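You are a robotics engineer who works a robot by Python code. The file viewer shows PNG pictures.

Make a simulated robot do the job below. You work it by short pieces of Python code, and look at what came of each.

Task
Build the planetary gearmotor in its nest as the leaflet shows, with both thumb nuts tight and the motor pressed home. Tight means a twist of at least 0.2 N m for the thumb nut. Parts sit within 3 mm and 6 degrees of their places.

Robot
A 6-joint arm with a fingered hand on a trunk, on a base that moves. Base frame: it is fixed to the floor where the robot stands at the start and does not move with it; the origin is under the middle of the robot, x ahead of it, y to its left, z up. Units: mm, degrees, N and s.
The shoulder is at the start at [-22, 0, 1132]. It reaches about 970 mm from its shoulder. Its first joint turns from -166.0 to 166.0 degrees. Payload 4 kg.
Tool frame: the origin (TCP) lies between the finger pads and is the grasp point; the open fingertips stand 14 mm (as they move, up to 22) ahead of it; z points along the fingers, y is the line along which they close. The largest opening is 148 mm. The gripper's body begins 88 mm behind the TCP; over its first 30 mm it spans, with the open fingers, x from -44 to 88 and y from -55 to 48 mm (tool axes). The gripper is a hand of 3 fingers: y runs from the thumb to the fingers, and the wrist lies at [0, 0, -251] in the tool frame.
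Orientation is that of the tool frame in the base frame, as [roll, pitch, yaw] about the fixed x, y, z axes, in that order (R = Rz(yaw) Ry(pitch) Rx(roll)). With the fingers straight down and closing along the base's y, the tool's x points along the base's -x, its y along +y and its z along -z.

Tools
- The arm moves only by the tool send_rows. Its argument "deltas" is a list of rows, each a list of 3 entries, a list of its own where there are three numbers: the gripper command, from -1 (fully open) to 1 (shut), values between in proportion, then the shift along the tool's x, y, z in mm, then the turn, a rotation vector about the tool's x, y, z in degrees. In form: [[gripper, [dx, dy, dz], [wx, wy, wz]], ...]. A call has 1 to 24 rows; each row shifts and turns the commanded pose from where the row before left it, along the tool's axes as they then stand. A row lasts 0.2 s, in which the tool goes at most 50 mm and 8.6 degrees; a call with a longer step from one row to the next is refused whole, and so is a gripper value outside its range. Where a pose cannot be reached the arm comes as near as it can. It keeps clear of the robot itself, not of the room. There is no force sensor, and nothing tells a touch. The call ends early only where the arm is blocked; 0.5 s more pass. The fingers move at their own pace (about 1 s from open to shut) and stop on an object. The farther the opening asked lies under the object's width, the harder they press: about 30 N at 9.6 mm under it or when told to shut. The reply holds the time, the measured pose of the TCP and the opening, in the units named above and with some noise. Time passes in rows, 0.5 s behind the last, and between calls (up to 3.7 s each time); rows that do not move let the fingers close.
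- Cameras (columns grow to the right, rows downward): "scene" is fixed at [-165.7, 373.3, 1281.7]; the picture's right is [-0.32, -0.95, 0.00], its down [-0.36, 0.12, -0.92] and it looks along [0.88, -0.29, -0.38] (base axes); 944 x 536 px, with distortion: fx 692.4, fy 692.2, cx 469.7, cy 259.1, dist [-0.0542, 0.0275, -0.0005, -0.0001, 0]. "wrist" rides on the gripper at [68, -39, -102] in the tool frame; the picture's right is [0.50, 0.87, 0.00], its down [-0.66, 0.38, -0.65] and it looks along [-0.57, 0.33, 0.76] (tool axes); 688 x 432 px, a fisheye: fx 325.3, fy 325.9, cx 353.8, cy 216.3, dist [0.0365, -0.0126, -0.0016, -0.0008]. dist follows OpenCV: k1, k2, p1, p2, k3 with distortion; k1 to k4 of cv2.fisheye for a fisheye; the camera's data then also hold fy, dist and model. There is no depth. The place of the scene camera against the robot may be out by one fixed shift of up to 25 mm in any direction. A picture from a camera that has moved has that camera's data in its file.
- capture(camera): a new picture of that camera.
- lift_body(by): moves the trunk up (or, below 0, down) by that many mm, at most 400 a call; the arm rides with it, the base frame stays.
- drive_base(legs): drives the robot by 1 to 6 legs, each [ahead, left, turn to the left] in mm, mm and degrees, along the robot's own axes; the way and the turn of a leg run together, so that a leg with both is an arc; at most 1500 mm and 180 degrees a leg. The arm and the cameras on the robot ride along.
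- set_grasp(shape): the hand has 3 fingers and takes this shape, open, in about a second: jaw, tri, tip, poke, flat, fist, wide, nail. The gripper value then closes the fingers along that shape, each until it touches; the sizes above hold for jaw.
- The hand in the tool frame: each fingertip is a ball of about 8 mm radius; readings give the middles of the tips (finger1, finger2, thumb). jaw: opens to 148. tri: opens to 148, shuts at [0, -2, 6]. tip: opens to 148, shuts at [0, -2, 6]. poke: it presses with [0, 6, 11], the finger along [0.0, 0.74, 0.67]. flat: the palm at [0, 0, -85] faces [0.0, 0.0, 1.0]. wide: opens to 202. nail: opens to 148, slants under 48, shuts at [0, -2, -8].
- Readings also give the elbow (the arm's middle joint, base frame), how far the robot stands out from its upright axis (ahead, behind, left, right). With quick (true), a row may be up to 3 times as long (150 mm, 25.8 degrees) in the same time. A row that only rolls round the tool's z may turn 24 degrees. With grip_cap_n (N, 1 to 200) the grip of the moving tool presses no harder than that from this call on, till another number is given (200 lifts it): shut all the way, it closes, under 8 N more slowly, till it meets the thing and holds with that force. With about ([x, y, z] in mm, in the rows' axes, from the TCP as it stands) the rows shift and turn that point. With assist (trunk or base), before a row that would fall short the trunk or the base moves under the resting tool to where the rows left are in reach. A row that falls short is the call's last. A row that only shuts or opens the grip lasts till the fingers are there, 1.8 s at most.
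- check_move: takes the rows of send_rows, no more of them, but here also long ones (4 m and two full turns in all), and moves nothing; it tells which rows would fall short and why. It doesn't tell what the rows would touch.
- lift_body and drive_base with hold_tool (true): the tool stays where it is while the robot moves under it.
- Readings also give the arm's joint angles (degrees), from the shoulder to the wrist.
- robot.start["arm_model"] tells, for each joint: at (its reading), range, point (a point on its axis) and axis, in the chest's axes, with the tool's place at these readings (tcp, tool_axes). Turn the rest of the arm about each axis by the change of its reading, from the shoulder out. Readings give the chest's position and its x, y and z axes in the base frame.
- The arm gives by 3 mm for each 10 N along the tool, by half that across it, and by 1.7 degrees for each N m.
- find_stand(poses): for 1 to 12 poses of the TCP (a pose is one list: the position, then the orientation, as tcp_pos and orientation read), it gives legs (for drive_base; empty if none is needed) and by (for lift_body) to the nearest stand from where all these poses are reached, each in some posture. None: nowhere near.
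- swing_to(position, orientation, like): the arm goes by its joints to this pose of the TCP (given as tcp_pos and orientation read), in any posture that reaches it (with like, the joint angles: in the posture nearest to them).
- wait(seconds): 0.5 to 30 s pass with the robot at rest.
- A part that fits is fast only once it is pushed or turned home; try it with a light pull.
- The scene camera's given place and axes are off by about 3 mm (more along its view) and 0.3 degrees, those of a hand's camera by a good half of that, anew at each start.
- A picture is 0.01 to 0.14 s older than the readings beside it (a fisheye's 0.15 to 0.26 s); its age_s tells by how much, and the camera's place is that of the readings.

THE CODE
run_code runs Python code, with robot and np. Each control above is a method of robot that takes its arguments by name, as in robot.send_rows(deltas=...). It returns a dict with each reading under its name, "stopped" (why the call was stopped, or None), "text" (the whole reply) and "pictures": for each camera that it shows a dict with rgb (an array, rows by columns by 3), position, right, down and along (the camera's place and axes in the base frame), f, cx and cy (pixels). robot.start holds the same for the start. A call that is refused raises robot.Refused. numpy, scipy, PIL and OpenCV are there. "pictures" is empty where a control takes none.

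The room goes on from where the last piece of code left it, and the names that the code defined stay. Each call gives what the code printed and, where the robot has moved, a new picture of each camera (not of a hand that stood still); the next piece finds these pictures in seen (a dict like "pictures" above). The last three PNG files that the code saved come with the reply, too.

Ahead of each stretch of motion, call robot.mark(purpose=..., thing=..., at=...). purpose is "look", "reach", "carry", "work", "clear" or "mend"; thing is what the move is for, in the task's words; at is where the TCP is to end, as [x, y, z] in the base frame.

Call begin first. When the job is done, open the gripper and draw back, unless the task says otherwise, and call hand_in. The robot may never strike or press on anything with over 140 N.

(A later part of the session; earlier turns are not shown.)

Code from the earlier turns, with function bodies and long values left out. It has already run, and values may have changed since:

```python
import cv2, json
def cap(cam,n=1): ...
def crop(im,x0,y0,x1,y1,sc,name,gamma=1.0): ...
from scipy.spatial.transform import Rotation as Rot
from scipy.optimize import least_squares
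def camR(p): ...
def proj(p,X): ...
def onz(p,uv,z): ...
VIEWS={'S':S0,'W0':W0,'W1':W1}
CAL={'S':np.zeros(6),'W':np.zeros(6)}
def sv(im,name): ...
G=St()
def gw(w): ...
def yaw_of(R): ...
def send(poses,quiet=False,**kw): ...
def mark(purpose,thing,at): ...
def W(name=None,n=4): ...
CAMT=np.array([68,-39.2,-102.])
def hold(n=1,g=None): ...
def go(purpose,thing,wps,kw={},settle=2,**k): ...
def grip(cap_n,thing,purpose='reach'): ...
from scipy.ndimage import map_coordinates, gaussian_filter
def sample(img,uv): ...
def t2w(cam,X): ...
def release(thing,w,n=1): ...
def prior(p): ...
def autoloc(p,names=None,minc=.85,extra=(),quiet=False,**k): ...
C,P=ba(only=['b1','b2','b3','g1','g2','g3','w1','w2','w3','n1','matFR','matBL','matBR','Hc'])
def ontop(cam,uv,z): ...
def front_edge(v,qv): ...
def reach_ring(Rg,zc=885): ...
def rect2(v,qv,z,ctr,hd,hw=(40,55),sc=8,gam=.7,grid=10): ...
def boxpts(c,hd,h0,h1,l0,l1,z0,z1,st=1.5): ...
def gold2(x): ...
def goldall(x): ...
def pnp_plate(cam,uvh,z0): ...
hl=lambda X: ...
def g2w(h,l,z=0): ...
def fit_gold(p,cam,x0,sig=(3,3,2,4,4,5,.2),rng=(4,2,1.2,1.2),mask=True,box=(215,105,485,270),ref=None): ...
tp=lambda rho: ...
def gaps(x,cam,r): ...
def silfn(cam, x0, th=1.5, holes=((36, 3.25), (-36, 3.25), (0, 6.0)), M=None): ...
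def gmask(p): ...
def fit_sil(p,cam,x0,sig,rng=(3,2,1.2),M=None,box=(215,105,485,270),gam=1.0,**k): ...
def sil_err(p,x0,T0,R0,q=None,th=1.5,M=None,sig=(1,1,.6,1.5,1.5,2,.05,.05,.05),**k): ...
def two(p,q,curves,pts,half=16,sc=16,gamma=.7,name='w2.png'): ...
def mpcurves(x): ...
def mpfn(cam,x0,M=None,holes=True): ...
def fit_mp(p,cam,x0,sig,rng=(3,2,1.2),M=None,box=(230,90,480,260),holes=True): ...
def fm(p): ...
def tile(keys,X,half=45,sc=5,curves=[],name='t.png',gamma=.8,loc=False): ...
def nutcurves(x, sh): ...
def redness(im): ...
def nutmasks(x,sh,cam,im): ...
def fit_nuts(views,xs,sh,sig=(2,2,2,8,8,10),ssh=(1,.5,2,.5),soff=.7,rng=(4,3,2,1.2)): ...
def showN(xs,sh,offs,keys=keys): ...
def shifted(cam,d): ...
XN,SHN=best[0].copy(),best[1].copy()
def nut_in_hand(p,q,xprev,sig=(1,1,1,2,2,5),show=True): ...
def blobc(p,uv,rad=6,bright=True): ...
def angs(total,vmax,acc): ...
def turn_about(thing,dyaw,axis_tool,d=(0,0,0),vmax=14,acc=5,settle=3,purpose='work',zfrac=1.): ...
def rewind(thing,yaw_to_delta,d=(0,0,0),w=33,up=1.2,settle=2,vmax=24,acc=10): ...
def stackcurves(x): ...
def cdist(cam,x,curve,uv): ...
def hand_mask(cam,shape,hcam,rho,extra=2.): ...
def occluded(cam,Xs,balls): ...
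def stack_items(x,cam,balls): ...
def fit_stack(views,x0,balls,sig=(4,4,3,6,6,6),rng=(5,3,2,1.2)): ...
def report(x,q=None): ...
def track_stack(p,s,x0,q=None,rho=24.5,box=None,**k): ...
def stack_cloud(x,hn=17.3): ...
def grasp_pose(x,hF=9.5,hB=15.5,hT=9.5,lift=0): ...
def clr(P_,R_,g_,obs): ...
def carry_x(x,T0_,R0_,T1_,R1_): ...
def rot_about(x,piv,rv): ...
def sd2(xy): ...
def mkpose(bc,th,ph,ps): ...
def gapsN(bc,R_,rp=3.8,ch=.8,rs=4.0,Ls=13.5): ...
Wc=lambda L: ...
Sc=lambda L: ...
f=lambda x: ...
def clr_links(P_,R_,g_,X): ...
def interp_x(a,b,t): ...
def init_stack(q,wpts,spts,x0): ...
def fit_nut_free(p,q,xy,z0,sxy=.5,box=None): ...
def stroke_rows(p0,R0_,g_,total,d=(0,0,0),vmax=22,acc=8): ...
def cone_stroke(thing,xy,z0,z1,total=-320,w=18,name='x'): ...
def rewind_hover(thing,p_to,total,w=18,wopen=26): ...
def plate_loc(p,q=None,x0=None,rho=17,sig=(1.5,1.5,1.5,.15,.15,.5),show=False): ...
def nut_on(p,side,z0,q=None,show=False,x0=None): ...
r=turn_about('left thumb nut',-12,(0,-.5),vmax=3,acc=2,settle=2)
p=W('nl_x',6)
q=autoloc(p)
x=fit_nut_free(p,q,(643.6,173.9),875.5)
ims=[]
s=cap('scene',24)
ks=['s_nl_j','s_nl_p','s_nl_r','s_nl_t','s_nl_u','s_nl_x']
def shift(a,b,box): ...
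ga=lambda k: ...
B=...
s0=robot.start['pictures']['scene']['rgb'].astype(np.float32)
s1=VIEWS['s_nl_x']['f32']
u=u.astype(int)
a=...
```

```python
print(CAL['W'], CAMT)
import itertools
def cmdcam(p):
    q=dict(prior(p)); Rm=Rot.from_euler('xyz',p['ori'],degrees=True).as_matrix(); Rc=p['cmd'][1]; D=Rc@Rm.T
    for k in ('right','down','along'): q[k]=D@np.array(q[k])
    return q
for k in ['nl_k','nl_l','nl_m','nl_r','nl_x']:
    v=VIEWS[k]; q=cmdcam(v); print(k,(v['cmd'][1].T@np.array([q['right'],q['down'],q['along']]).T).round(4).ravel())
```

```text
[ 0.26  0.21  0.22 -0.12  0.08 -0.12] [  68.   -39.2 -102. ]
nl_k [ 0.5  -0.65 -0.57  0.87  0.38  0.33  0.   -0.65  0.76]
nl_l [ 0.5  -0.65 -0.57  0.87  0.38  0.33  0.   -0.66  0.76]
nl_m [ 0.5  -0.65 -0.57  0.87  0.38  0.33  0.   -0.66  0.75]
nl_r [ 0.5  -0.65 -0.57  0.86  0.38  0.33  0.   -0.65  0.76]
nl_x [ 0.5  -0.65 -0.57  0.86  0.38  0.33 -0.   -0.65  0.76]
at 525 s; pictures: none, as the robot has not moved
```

```python
Ms=[v['cmd'][1].T@camR(prior(v)) for k,v in VIEWS.items() if k.startswith('nl_')]
HE=Rot.from_matrix(np.array(Ms)).mean().as_matrix()
def cmdcam(p):
    q=dict(prior(p)); q['right'],q['down'],q['along']=(p['cmd'][1]@HE).T; return q
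# 3D features: from reference view, on known planes
def feats(ref):
    v=VIEWS[ref]; q=cmdcam(v); g=cv2.cvtColor(np.clip(v['f32'],0,255).astype(np.uint8),cv2.COLOR_RGB2GRAY)
    pts=cv2.goodFeaturesToTrack(g,400,.02,8).reshape(-1,2); X=np.array(onz(q,pts.astype(float),788)).reshape(-1,3)
    return pts,X
def rect(v,cx,cy,half,z,res=1.):
    q=cmdcam(v); xs=np.arange(-half,half,res); gx,gy=np.meshgrid(cx+xs,cy+xs); X=np.c_[gx.ravel(),gy.ravel(),np.full(gx.size,z)]
    return X,q
def windup(a,b,patches):
    qa,qb=cmdcam(VIEWS[a]),cmdcam(VIEWS[b]); A=gaussian_filter(VIEWS[a]['f32'].mean(2),.7)[...,None]; Bm=gaussian_filter(VIEWS[b]['f32'].mean(2),.7)[...,None]
    out=[]
    for (c,h) in patches:
        xs=np.linspace(-h,h,21); gx,gy=np.meshgrid(xs,xs); X=np.c_[gx.ravel(),gy.ravel(),0*gx.ravel()]+c
        ua=proj(qa,X); ub=proj(qb,X)
        if min(ua.min(),ub.min())<4 or max(ua[:,0].max(),ub[:,0].max())>684 or max(ua[:,1].max(),ub[:,1].max())>428: continue
        ia=sample(A,ua).ravel(); ia=(ia-ia.mean())/ia.std()
        def f(d):
            ib=sample(Bm,proj(qb,X+[d[0],d[1],0])).ravel(); return (ib-ib.mean())/ib.std()-ia
        best=min(((np.sum(f([dx,dy])**2),dx,dy) for dx in np.arange(-4,4.1,1) for dy in np.arange(-4,4.1,1)))
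        s=least_squares(f,np.array(best[1:])+.013,diff_step=None,x_scale=1,jac='3-point')
        if np.mean(s.fun**2)<.12: out.append((c,s.x))
    Cc=np.array([o[0] for o in out])[:,:2]-VIEWS[b]['cmd'][0][:2]; D=np.array([o[1] for o in out])
    s=least_squares(lambda y:(D-(y[:2]+np.radians(y[2])*np.c_[-Cc[:,1],Cc[:,0]]+y[3]*Cc/100)).ravel(),np.zeros(4),loss='soft_l1',f_scale=.2)
    return round(-s.x[2],2),len(out),round(float(np.sqrt(np.mean(s.fun**2))),2)
print({k:np.round(v,1).tolist() for k,v in P.items()})
```

```text
{'nh': [658.3, 141.3, 801.5], 'nsFL': [610.1, 172.6, 801.7], 'nsFR': [649.5, 85.1, 801.7], 'nsBL': [666.7, 198.2, 801.7], 'nsBR': [706.0, 110.5, 801.9], 'nbFR': [646.1, 76.5, 780.7], 'nbFL': [602.1, 174.8, 780.4], 'pFL': [629.1, 160.2, 807.8], 'pFR': [653.3, 106.5, 807.7], 'pBL': [663.0, 175.6, 807.6], 'pBR': [687.1, 121.6, 807.8], 'bsFR': [781.5, 103.9, 809.6], 'bsFL': [710.1, 262.6, 809.6], 'hc': [701.2, 0.2, 791.3], 'hsL': [684.7, 32.3, 793.9], 'hsR': [717.9, -31.5, 793.3], 'htL': [684.8, 32.2, 848.9], 'htR': [717.7, -31.9, 849.8], 'rAL': [759.7, 62.6, 792.8], 'rBL': [815.9, -37.4, 792.7], 'rBR': [848.4, -101.9, 791.4], 'rCL': [733.0, -70.5, 792.5], 'rCR': [751.5, -140.8, 792.5], 'gc': [857.0, 65.8, 791.6], 'gR': [872.5, 33.2, 791.7], 'gL': [842.3, 98.5, 792.1], 'mL': [882.8, 9.2, 795.0], 'mR': [912.6, -56.2, 794.9], 'w3': [675.4, 294.7, 794.7], 'bush': [703.6, 315.5, 803.1], 'n2': [681.2, 365.9, 804.3], 'matFR': [567.5, 225.6, 785.8], 'g3': [611.5, 299.2, 794.6], 'b3': [589.4, 257.3, 794.6], 'b2': [558.7, 296.6, 796.7], 'g2': [579.1, 337.1, 794.6], 'g1': [572.8, 377.4, 798.7], 'b1': [540.9, 368.3, 794.9], 'w2': [622.7, 357.7, 794.7], 'n1': [665.7, 400.8, 802.2], 'w1': [614.7, 396.3, 798.7], 'Hc': [657.8, 140.7, 813.7], 'HsL': [642.8, 173.1, 816.4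], 'HtR': [673.1, 108.4, 871.5], 'HtL': [643.0, 173.0, 871.6], 'c1a': [727.7, 264.4, 828.7], 'c1b': [738.0, 243.5, 828.0], 'c1c': [749.6, 262.0, 829.9], 'c2a': [745.2, 213.0, 828.8], 'c2b': [766.1, 200.6, 827.4], 'c2c': [766.2, 223.9, 827.4], 'c3a': [767.9, 161.1, 828.3], 'c3b': [791.3, 162.5, 827.6], 'c3c': [778.3, 181.7, 827.8], 'matFL': [500.9, 373.3, 786.0], 'matBR': [734.7, 301.6, 786.9], 'matBL': [671.0, 450.4, 785.5]}
at 525 s; pictures: none, as the robot has not moved
```

```python
PAT=[(np.array(P[k],float),7.) for k in ['nsBL','nsBR','nsFL','bsFR','matFR','matFL']]+[(np.r_[P[k][:2],789.5],9.) for k in ['g3','b3','b2','g2','w3','b1']]
v=VIEWS['nl_m']; q=cmdcam(v)
for uv in [(655,240),(680,214),(662,257)]:
    PAT.append((ontop(q,uv,786),14.))
for k in ['nl_j','nl_k','nl_l','nl_m','nl_p','nl_q','nl_r','nl_u','nl_v','nl_w','nl_x']:
    try: print(k,round(yaw_of(VIEWS[k]['cmd'][1]),1),windup('nl_m',k,PAT),windup('nl_w',k,PAT))
    except Exception as e: print(k,'fail',e)
```

```text
nl_j 39.0 (np.float64(-0.25), 3, 0.05) (np.float64(-0.24), 4, 4.6)
nl_k 35.0 (np.float64(-0.14), 3, 0.01) (np.float64(-0.11), 4, 1.44)
nl_l 35.0 (np.float64(-0.25), 3, 0.05) (np.float64(-0.23), 5, 2.4)
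nl_m 8.0 (np.float64(-0.0), 13, 0.0) (np.float64(-0.09), 9, 0.3)
nl_p 35.0 (np.float64(-0.01), 3, 0.07) (np.float64(0.01), 4, 1.89)
nl_q 35.0 (np.float64(0.03), 3, 0.11) (np.float64(0.01), 4, 0.17)
nl_r 8.0 (np.float64(0.08), 11, 0.67) (np.float64(-0.02), 10, 0.52)
nl_u 35.0 (np.float64(-0.28), 3, 0.02) (np.float64(-0.31), 5, 1.38)
nl_v 33.0 (np.float64(-0.28), 3, 0.07) (np.float64(-0.31), 4, 0.51)
nl_w 19.0 (np.float64(0.09), 10, 0.29) (np.float64(-0.0), 12, 0.0)
nl_x 7.0 (np.float64(0.03), 12, 0.41) (np.float64(-0.06), 10, 0.24)
at 525 s; pictures: none, as the robot has not moved
```

```python
def ratchet(thing,xy,z,y0,sweep,capn,tag,w=31):
    r=release(thing,w); W(tag+'0',4)
    r=go('work',thing,[dict(p=[xy[0],xy[1],z],yaw=y0,w=w,v=25)],settle=1)
    r=grip(capn,thing,'work'); p=W(tag+'1',4); q=autoloc(p,quiet=True); x1=fit_nut_free(p,q,NXY,NZ); print('nut-T',(x1[:3]-t2w(q,[0,0,0])).round(2))
    r=turn_about(thing,-sweep,(0,-.5),vmax=5,acc=3,settle=2)
    p=W(tag+'2',6); q=autoloc(p,quiet=True); x2=fit_nut_free(p,q,NXY,NZ); print('nut-T',(x2[:3]-t2w(q,[0,0,0])).round(2),'turned',round((x1[5]-x2[5]+5)%45-5,1),'of',sweep)
    s=cap('scene',8); crop(s['f32'],375,265,480,375,9,'s.png',.7)
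    a=[cv2.resize(np.clip(VIEWS[k]['f32'][80:260,290:480],0,255),None,fx=4.5,fy=4.5,interpolation=cv2.INTER_LANCZOS4) for k in [tag+'1',tag+'2']]
    sv((255*(np.clip(np.hstack(a),0,255)/255)**.7).astype(np.uint8),'t.png')
NXY=(643.5,174.2); NZ=875.4
ratchet('left thumb nut',(641.8,175.7),878.0,33,26,24,'ra')
for k in ['nl_x','ra0','ra1','ra2']: print(k,windup('nl_m',k,PAT))
p=VIEWS['ra0']; fit_nut_free(p,autoloc(p),NXY,NZ)
```

```text
t 526.2 tcp [642.5 174.4 879.5] cmd [641.39 175.72 877.1 ] err [ 1.11 -1.32  2.4 ] rot err [0.09 0.11 0.5 ] yaw 7.0 w 30.9 stopped None
   tips [[19.4, 12.0, 6.4], [-21.2, 10.9, 6.0], [-0.5, -22.1, 4.9]] q [-10.4, 30.0, 0.0, 112.1, -2.5, 30.8, 119.8]
t 527.6 tcp [642.7 176.3 879.5] cmd [641.8 175.7 878. ] err [0.9 0.6 1.5] rot err [-0.17 -0.11  0.5 ] yaw 33.0 w 31.4 stopped None
   tips [[19.5, 11.6, 6.5], [-21.2, 10.9, 6.0], [-0.1, -23.1, 6.3]] q [-10.5, 30.1, 0.0, 111.9, -2.7, 30.8, 94.0]
t 528.5 tcp [642.6 176.3 879.1] cmd [641.8 175.7 878. ] err [0.8 0.6 1.1] rot err [-0.17 -0.11  0.5 ] yaw 33.0 w 23.0 stopped None
   tips [[14.9, 9.4, 5.3], [-15.9, 9.4, 5.4], [-0.2, -18.1, 5.8]] q [-10.5, 30.1, 0.0, 112.0, -2.7, 30.8, 94.0]
  nut [643.54 174.11 875.71  -0.27  -0.84  27.48] 0.32
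nut-T [-0.63 -0.32 -4.44]
t 531.1 tcp [642.6 175.9 879.7] cmd [641.59 175.62 878.  ] err [1.01 0.28 1.7 ] rot err [0.  0.  0.9] yaw 7.0 w 23.1 stopped None
   tips [[16.4, 8.4, 5.0], [-14.4, 9.1, 5.4], [0.5, -17.8, 4.8]] q [-10.4, 30.1, 0.0, 111.9, -2.4, 31.0, 119.3]
  nut [642.59 174.31 874.99  -0.44   0.68   7.25] 0.33
nut-T [-0.92 -0.51 -4.99] turned 20.2 of 26
nl_x (np.float64(0.03), 12, 0.41)
ra0 (np.float64(-0.09), 11, 0.47)
ra1 (np.float64(-0.18), 3, 0.11)
ra2 (np.float64(0.23), 12, 1.94)
  loc shift [-0.34 -0.57  2.17] [-0.05 -0.07  0.06] {'bsFR': 0.1, 'matFL': 0.12}
  nut [642.4  174.32 874.84   0.27   0.2   26.2 ] 0.33
at 531 s; pictures: scene, wrist, s.png, t.png, wz.png
```

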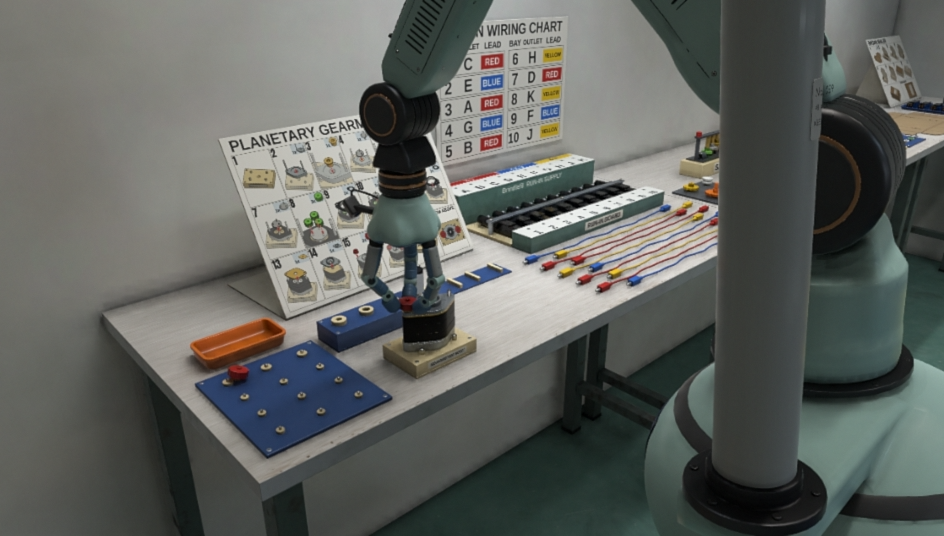

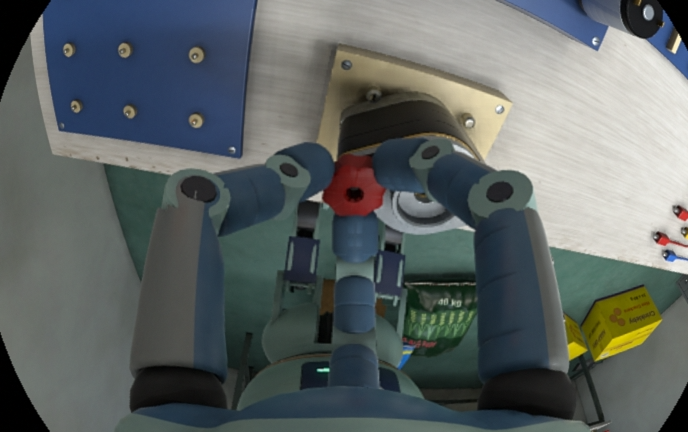

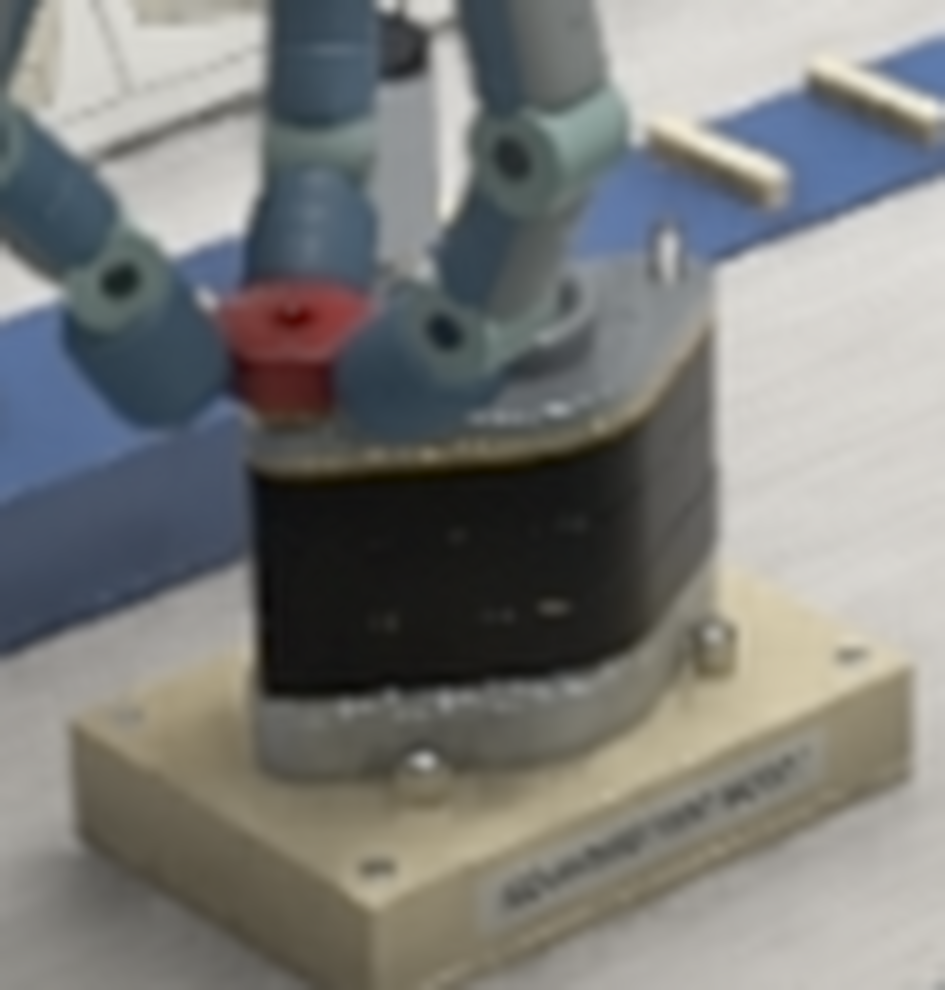

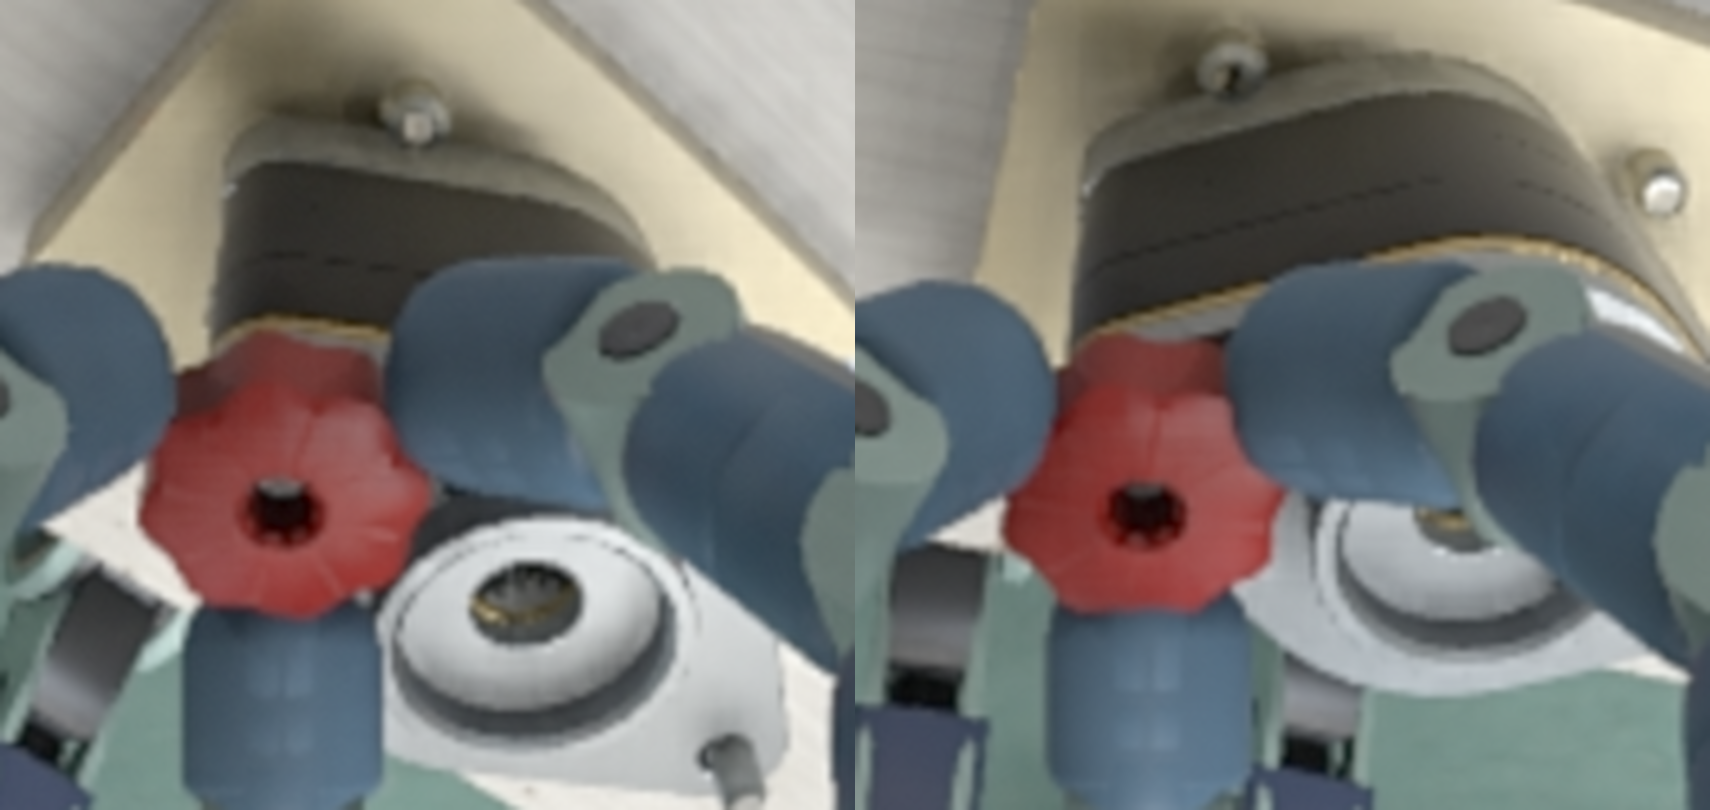

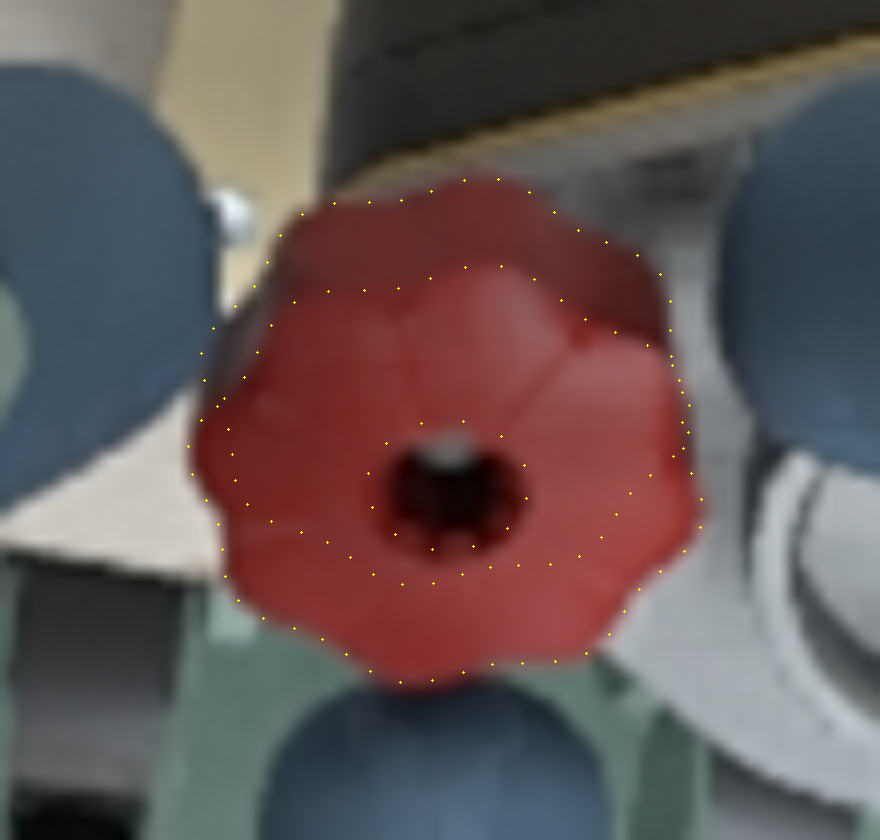

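```python
ratchet('left thumb nut',(641.7,175.6),877.8,33,27,30,'rb')
for k in ['ra2','rb0','rb1','rb2']: print(k,windup('nl_m',k,PAT))
p=VIEWS['rb0']; fit_nut_free(p,autoloc(p),NXY,NZ)
```

```text
t 532.7 tcp [642.7 174.5 879.5] cmd [641.59 175.62 878.  ] err [ 1.11 -1.12  1.5 ] rot err [-0.03  0.2   0.6 ] yaw 7.0 w 28.8 stopped None
   tips [[17.6, 10.8, 6.3], [-18.0, 11.1, 6.4], [0.0, -20.8, 4.8]] q [-10.4, 30.1, 0.0, 111.9, -2.4, 31.1, 119.5]
t 534.0 tcp [642.7 174.5 879.5] cmd [641.7 175.6 877.8] err [ 1.  -1.1  1.7] rot err [-0.05  0.08  0.2 ] yaw 33.0 w 31.7 stopped None
   tips [[20.0, 10.9, 6.3], [-19.8, 11.5, 5.7], [-0.2, -24.1, 5.7]] q [-10.5, 30.1, 0.0, 111.9, -2.6, 31.1, 94.0]
t 534.9 tcp [642.3 176.2 878.7] cmd [641.7 175.6 877.8] err [0.6 0.6 0.9] rot err [-0.05  0.08  0.2 ] yaw 33.0 w 23.3 stopped None
   tips [[15.1, 9.5, 5.4], [-15.4, 8.9, 5.0], [0.3, -18.0, 4.6]] q [-10.5, 30.1, 0.0, 111.9, -2.6, 31.1, 94.1]
  nut [643.98 174.72 877.26   0.67  -3.06   8.44] 0.37
nut-T [-0.11  0.63 -3.37]
t 537.1 tcp [642.6 175.6 878.9] cmd [641.48 175.52 877.8 ] err [1.12 0.08 1.1 ] rot err [-0.19 -0.12  0.7 ] yaw 6.0 w 24.0 stopped None
   tips [[15.1, 9.5, 5.4], [-13.6, 11.0, 4.4], [0.1, -17.5, 4.8]] q [-10.6, 30.2, 0.0, 111.9, -2.9, 30.9, 121.1]
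  nut [642.85 174.12 874.86   0.7    0.9  -12.84] 0.34
nut-T [-0.75 -0.63 -4.59] turned 21.3 of 27
ra2 (np.float64(0.23), 12, 1.94)
rb0 (np.float64(0.1), 10, 0.43)
rb1 (np.float64(-0.39), 3, 0.14)
rb2 (np.float64(-0.03), 12, 0.5)
  loc shift [-0.06  0.26  0.71] [-0.01 -0.14 -0.02] {'bsFR': 0.03, 'matFL': 0.1}
  nut [642.15 174.28 874.55  -0.77   1.44   6.34] 0.31
at 537 s; pictures: scene, wrist, s.png, t.png, wz.png
```

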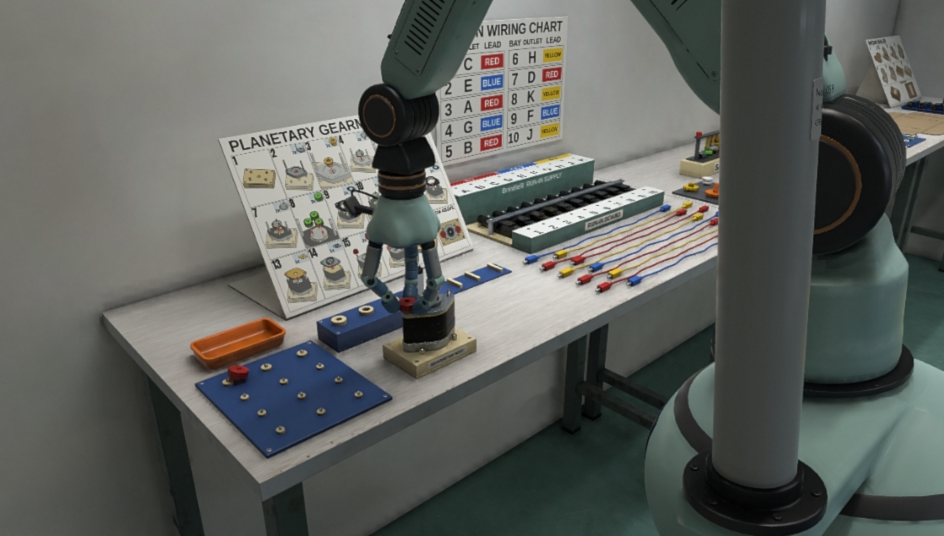

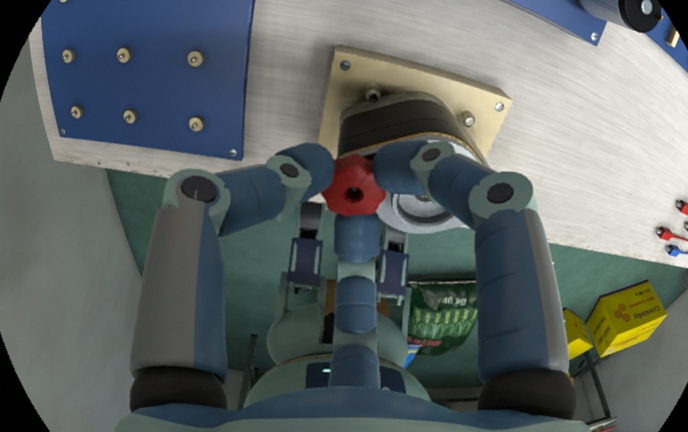

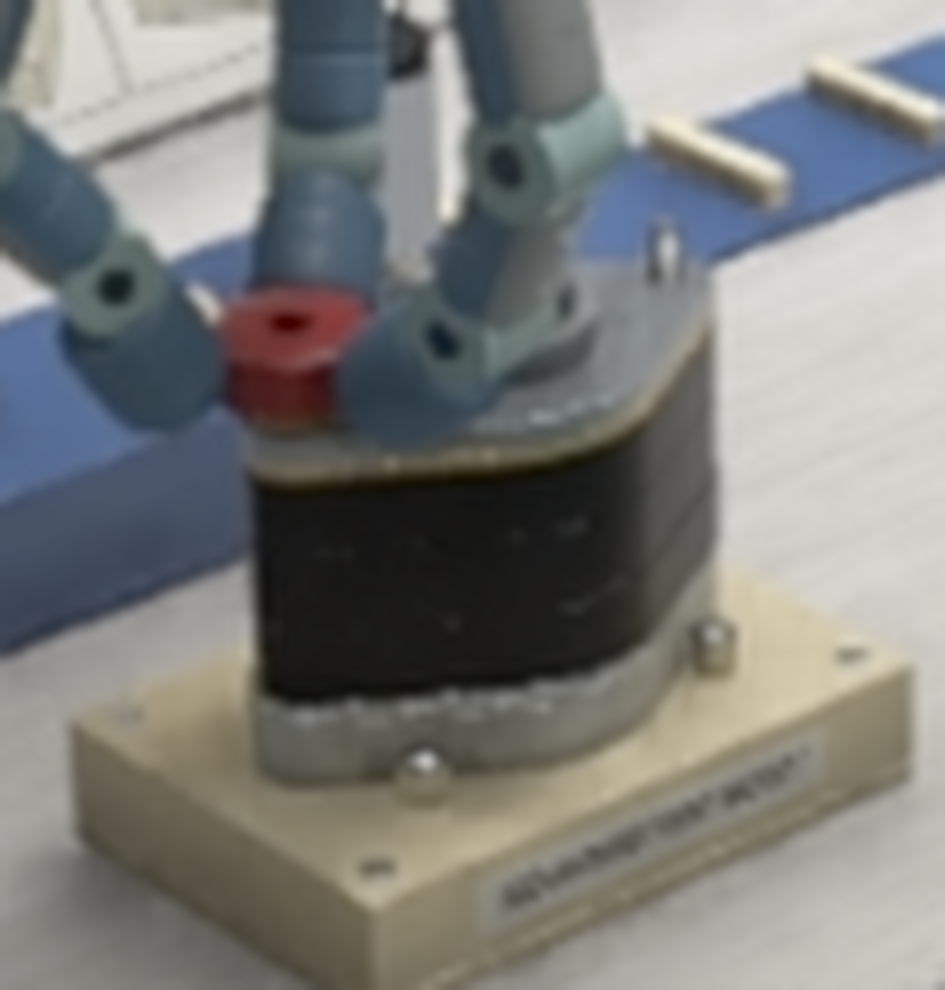

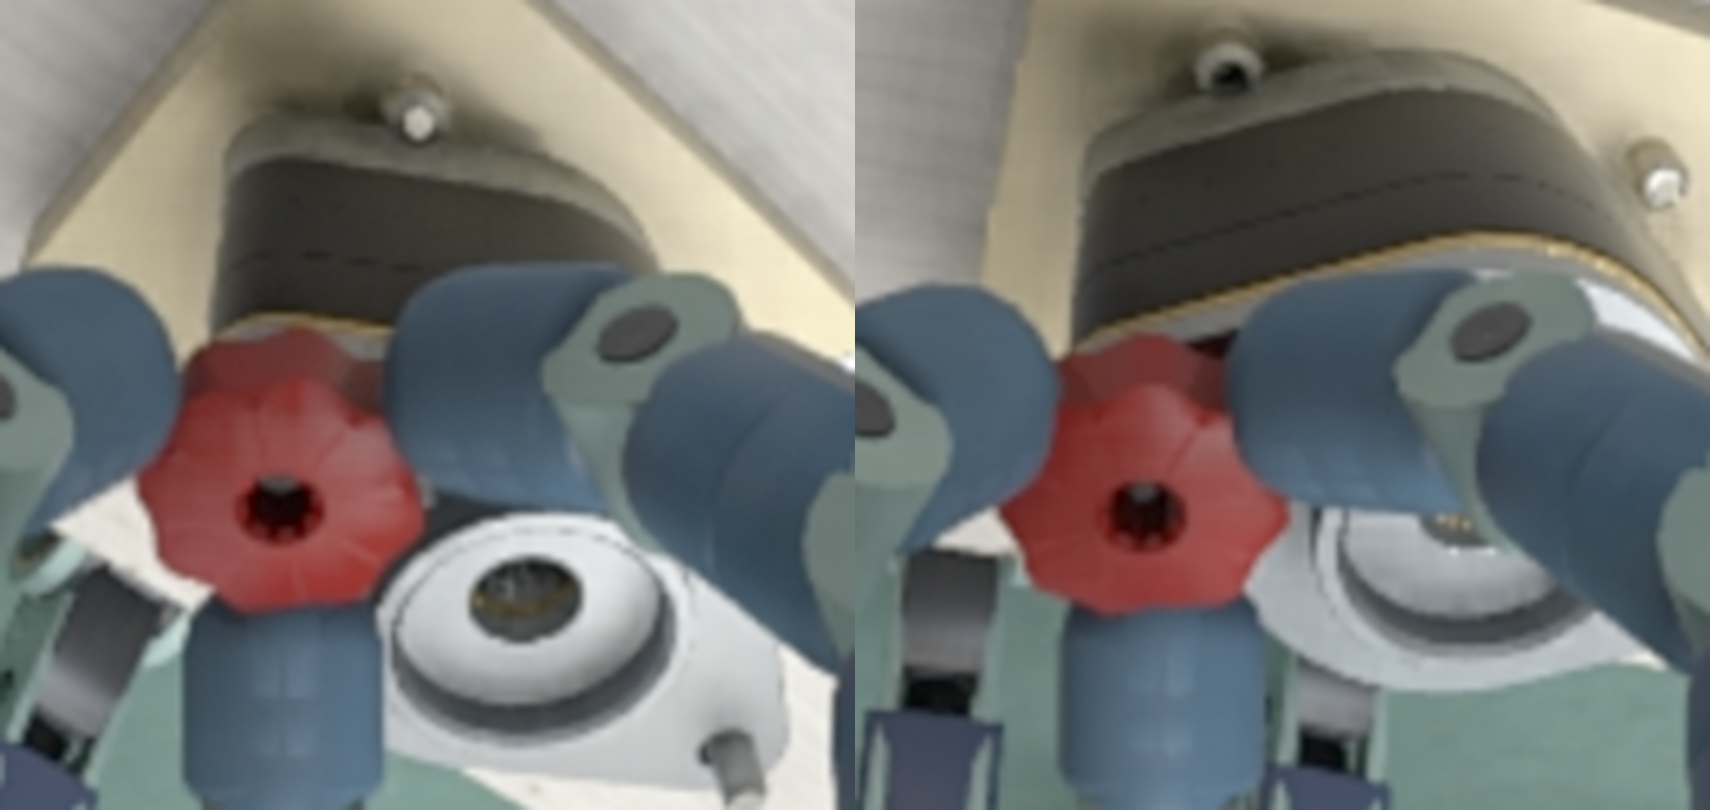

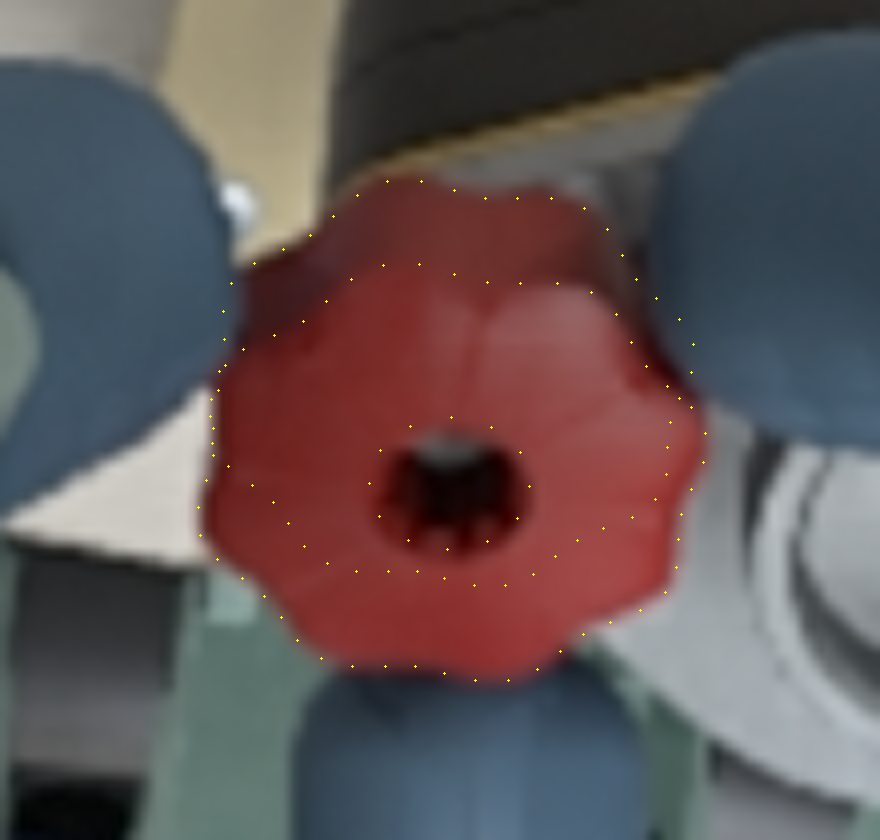

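```python
def ratchet(thing,xy,z,y0,sweep,capn,tag,w=31):
    mark('work',thing,G.p); r=send(hold(1,gw(w)),grip_cap_n=200,quiet=True); W(tag+'0',2)
    r=go('work',thing,[dict(p=[xy[0],xy[1],z],yaw=y0,w=w,v=25)],settle=0,kw=dict(quiet=True))
    r=grip(capn,thing,'work'); p=W(tag+'1',4); q=autoloc(p,quiet=True); x1=fit_nut_free(p,q,NXY,NZ); print('nut-T',(x1[:3]-t2w(q,[0,0,0])).round(2))
    r=turn_about(thing,-sweep,(0,-.5),vmax=6,acc=4,settle=0)
    p=W(tag+'2',3); q=autoloc(p,quiet=True); x2=fit_nut_free(p,q,NXY,NZ); print('nut-T',(x2[:3]-t2w(q,[0,0,0])).round(2),'turned',round((x1[5]-x2[5]+5)%45-5,1),'of',sweep)
    s=cap('scene',8); VIEWS['s_'+tag]=s; crop(s['f32'],375,265,480,375,9,'s.png',.7)
    a=[cv2.resize(np.clip(VIEWS[k]['f32'][80:260,290:480],0,255),None,fx=4.5,fy=4.5,interpolation=cv2.INTER_LANCZOS4) for k in [tag+'1',tag+'2']]
    sv((255*(np.clip(np.hstack(a),0,255)/255)**.7).astype(np.uint8),'t.png')
ratchet('left thumb nut',(641.7,175.6),877.6,34,28,200,'rc')
for k in ['rb2','rc0','rc1','rc2']: print(k,windup('nl_m',k,PAT))
```

```text
t 540.4 tcp [643.4 173.7 878.9] cmd [641.7 175.6 877.6] err [ 1.7 -1.9  1.3] rot err [-0.25 -0.17  0.4 ] yaw 34.0 w 24.0 stopped None
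   tips [[14.8, 8.7, 5.4], [-15.1, 10.1, 6.4], [-0.2, -19.0, 5.2]] q [-10.5, 30.1, 0.0, 112.0, -3.1, 30.8, 93.5]
  nut [643.8  175.35 877.21  -0.2   -3.16   9.88] 0.31
nut-T [-1.    1.16 -3.02]
t 542.0 tcp [642.3 173.9 877.4] cmd [641.47 175.52 877.6 ] err [ 0.83 -1.62 -0.2 ] rot err [-0.09 -0.11  0.7 ] yaw 6.0 w 24.1 stopped None
   tips [[16.3, 5.5, 5.1], [-12.3, 11.7, 5.1], [0.3, -18.5, 4.3]] q [-10.5, 30.1, 0.0, 112.2, -2.9, 30.5, 121.0]
no landmarks
  nut [642.83 174.56 875.07   0.09   0.57  20.68] 0.29
nut-T [-1.25  0.42 -4.38] turned 34.2 of 28
rb2 (np.float64(-0.03), 12, 0.5)
rc0 (np.float64(-0.14), 10, 0.39)
rc1 (np.float64(-0.34), 3, 0.11)
rc2 (np.float64(1.41), 12, 0.66)
at 542 s; pictures: scene, wrist, wz.png, s.png, t.png
```

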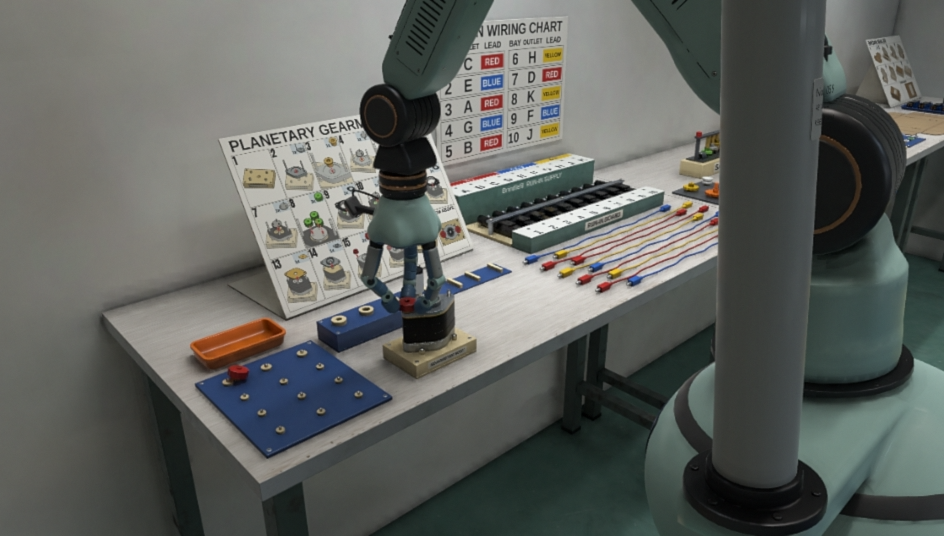

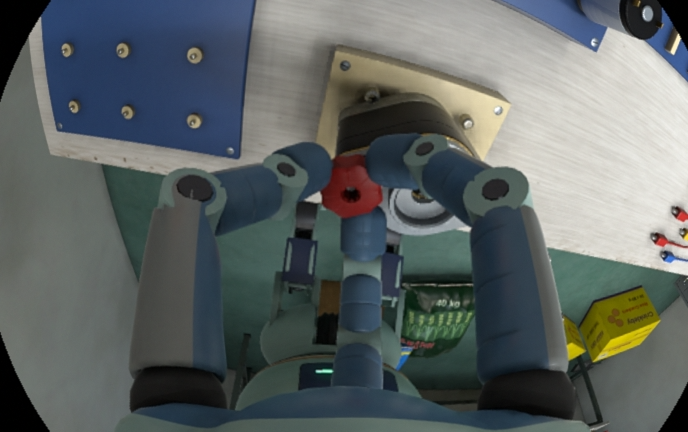

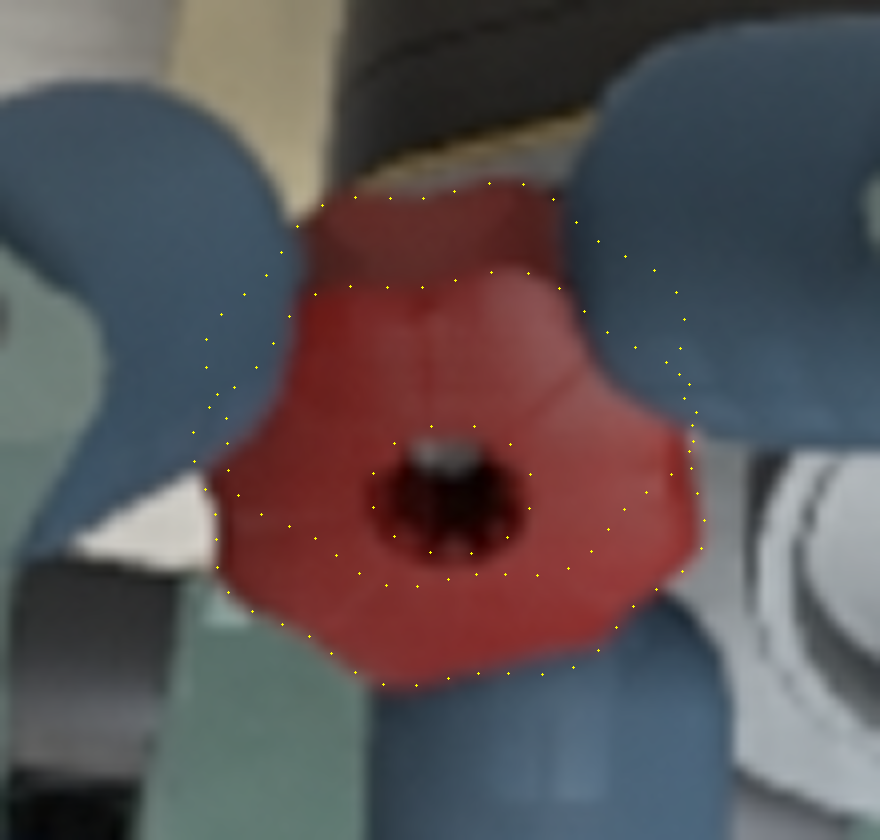

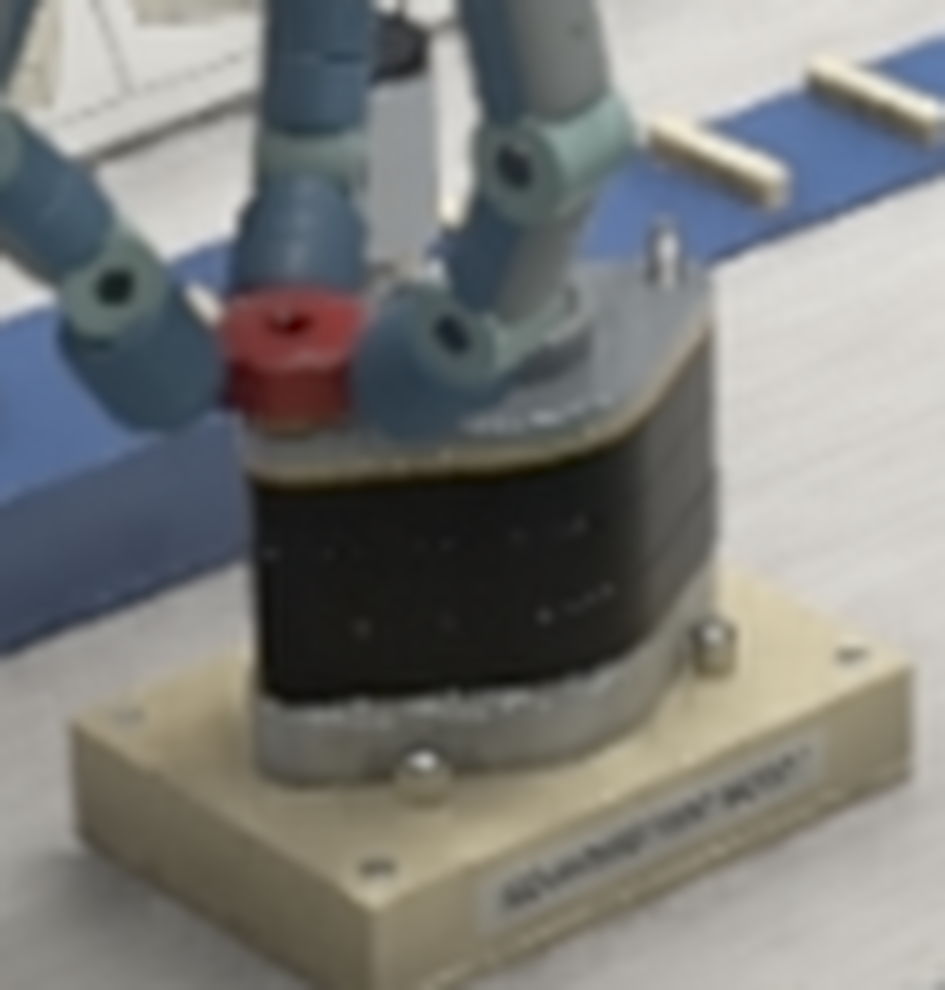

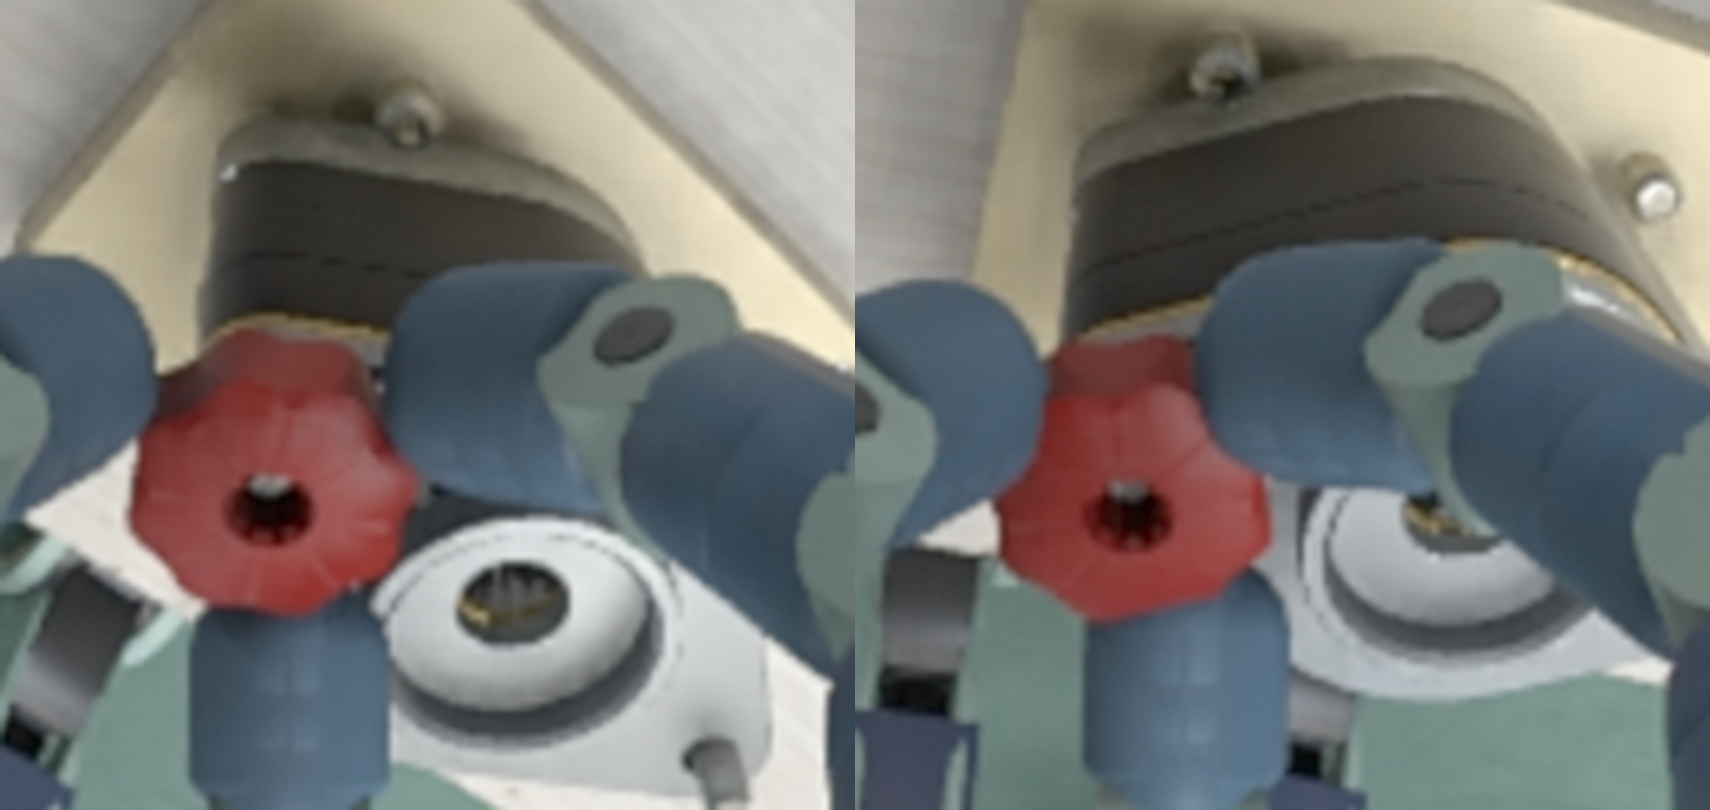

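```python
mark('work','left thumb nut',G.p); r=send(hold(1))
p=W('rc3',4); q=autoloc(p); x2=fit_nut_free(p,q,NXY,NZ)
for k in ['rb2','rc0','rc3']: print(k,windup('nl_m',k,PAT))
am=robot.start['arm_model']; print(str(am)[:1200])
```

```text
t 542.2 tcp [642.4 173.9 877.4] cmd [641.47 175.52 877.6 ] err [ 0.93 -1.62 -0.2 ] rot err [-0.09 -0.11  0.7 ] yaw 6.0 w 24.1 stopped None
   tips [[15.3, 6.5, 4.8], [-13.0, 12.0, 4.8], [0.3, -18.5, 4.3]] q [-10.5, 30.1, 0.0, 112.2, -2.9, 30.5, 121.0]
  loc shift [-0.38 -0.09 -0.16] [-0.03 -0.08  0.06] {'bsFR': 0.06, 'matFL': 0.03}
  nut [642.2  174.58 874.76  -0.39   0.16  19.74] 0.33
rb2 (np.float64(-0.03), 12, 0.5)
rc0 (np.float64(-0.14), 10, 0.39)
rc3 (np.float64(0.01), 12, 0.6)
{'at': [32.38, 11.75, 0.0, 114.98, 5.25, 47.29, -125.75], 'range': [[-164.0, 164.0], [-84.0, 118.0], [0.0, 0.0], [2.0, 147.0], [-164.0, 164.0], [-115.0, 115.0], [-172.0, 172.0]], 'point': [[30.0, 0.0, -167.5], [30.0, 0.0, 0.0], [49.3, -12.2, 110.0], [125.8, -60.8, 358.8], [219.9, -120.4, 323.2], [378.9, -221.3, 182.6], [387.7, -221.3, 113.2]], 'axis': [[0.0, 0.0, -1.0], [0.5356, 0.8445, 0.0], [0.0, 0.0, 0.0], [0.5356, 0.8445, 0.0], [0.6768, -0.4293, -0.598], [0.5796, 0.8116, 0.0734], [0.1256, 0.0, -0.9921]], 'slides': [False, False, False, False, False, False, False], 'tcp': [410.4, -221.3, -66.1], 'tool_axes': [[-0.9921, 0.0, -0.1256], [0.0, 1.0, 0.0], [0.1256, 0.0, -0.9921]]}
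at 542 s; pictures: scene, wrist, wz.png
```

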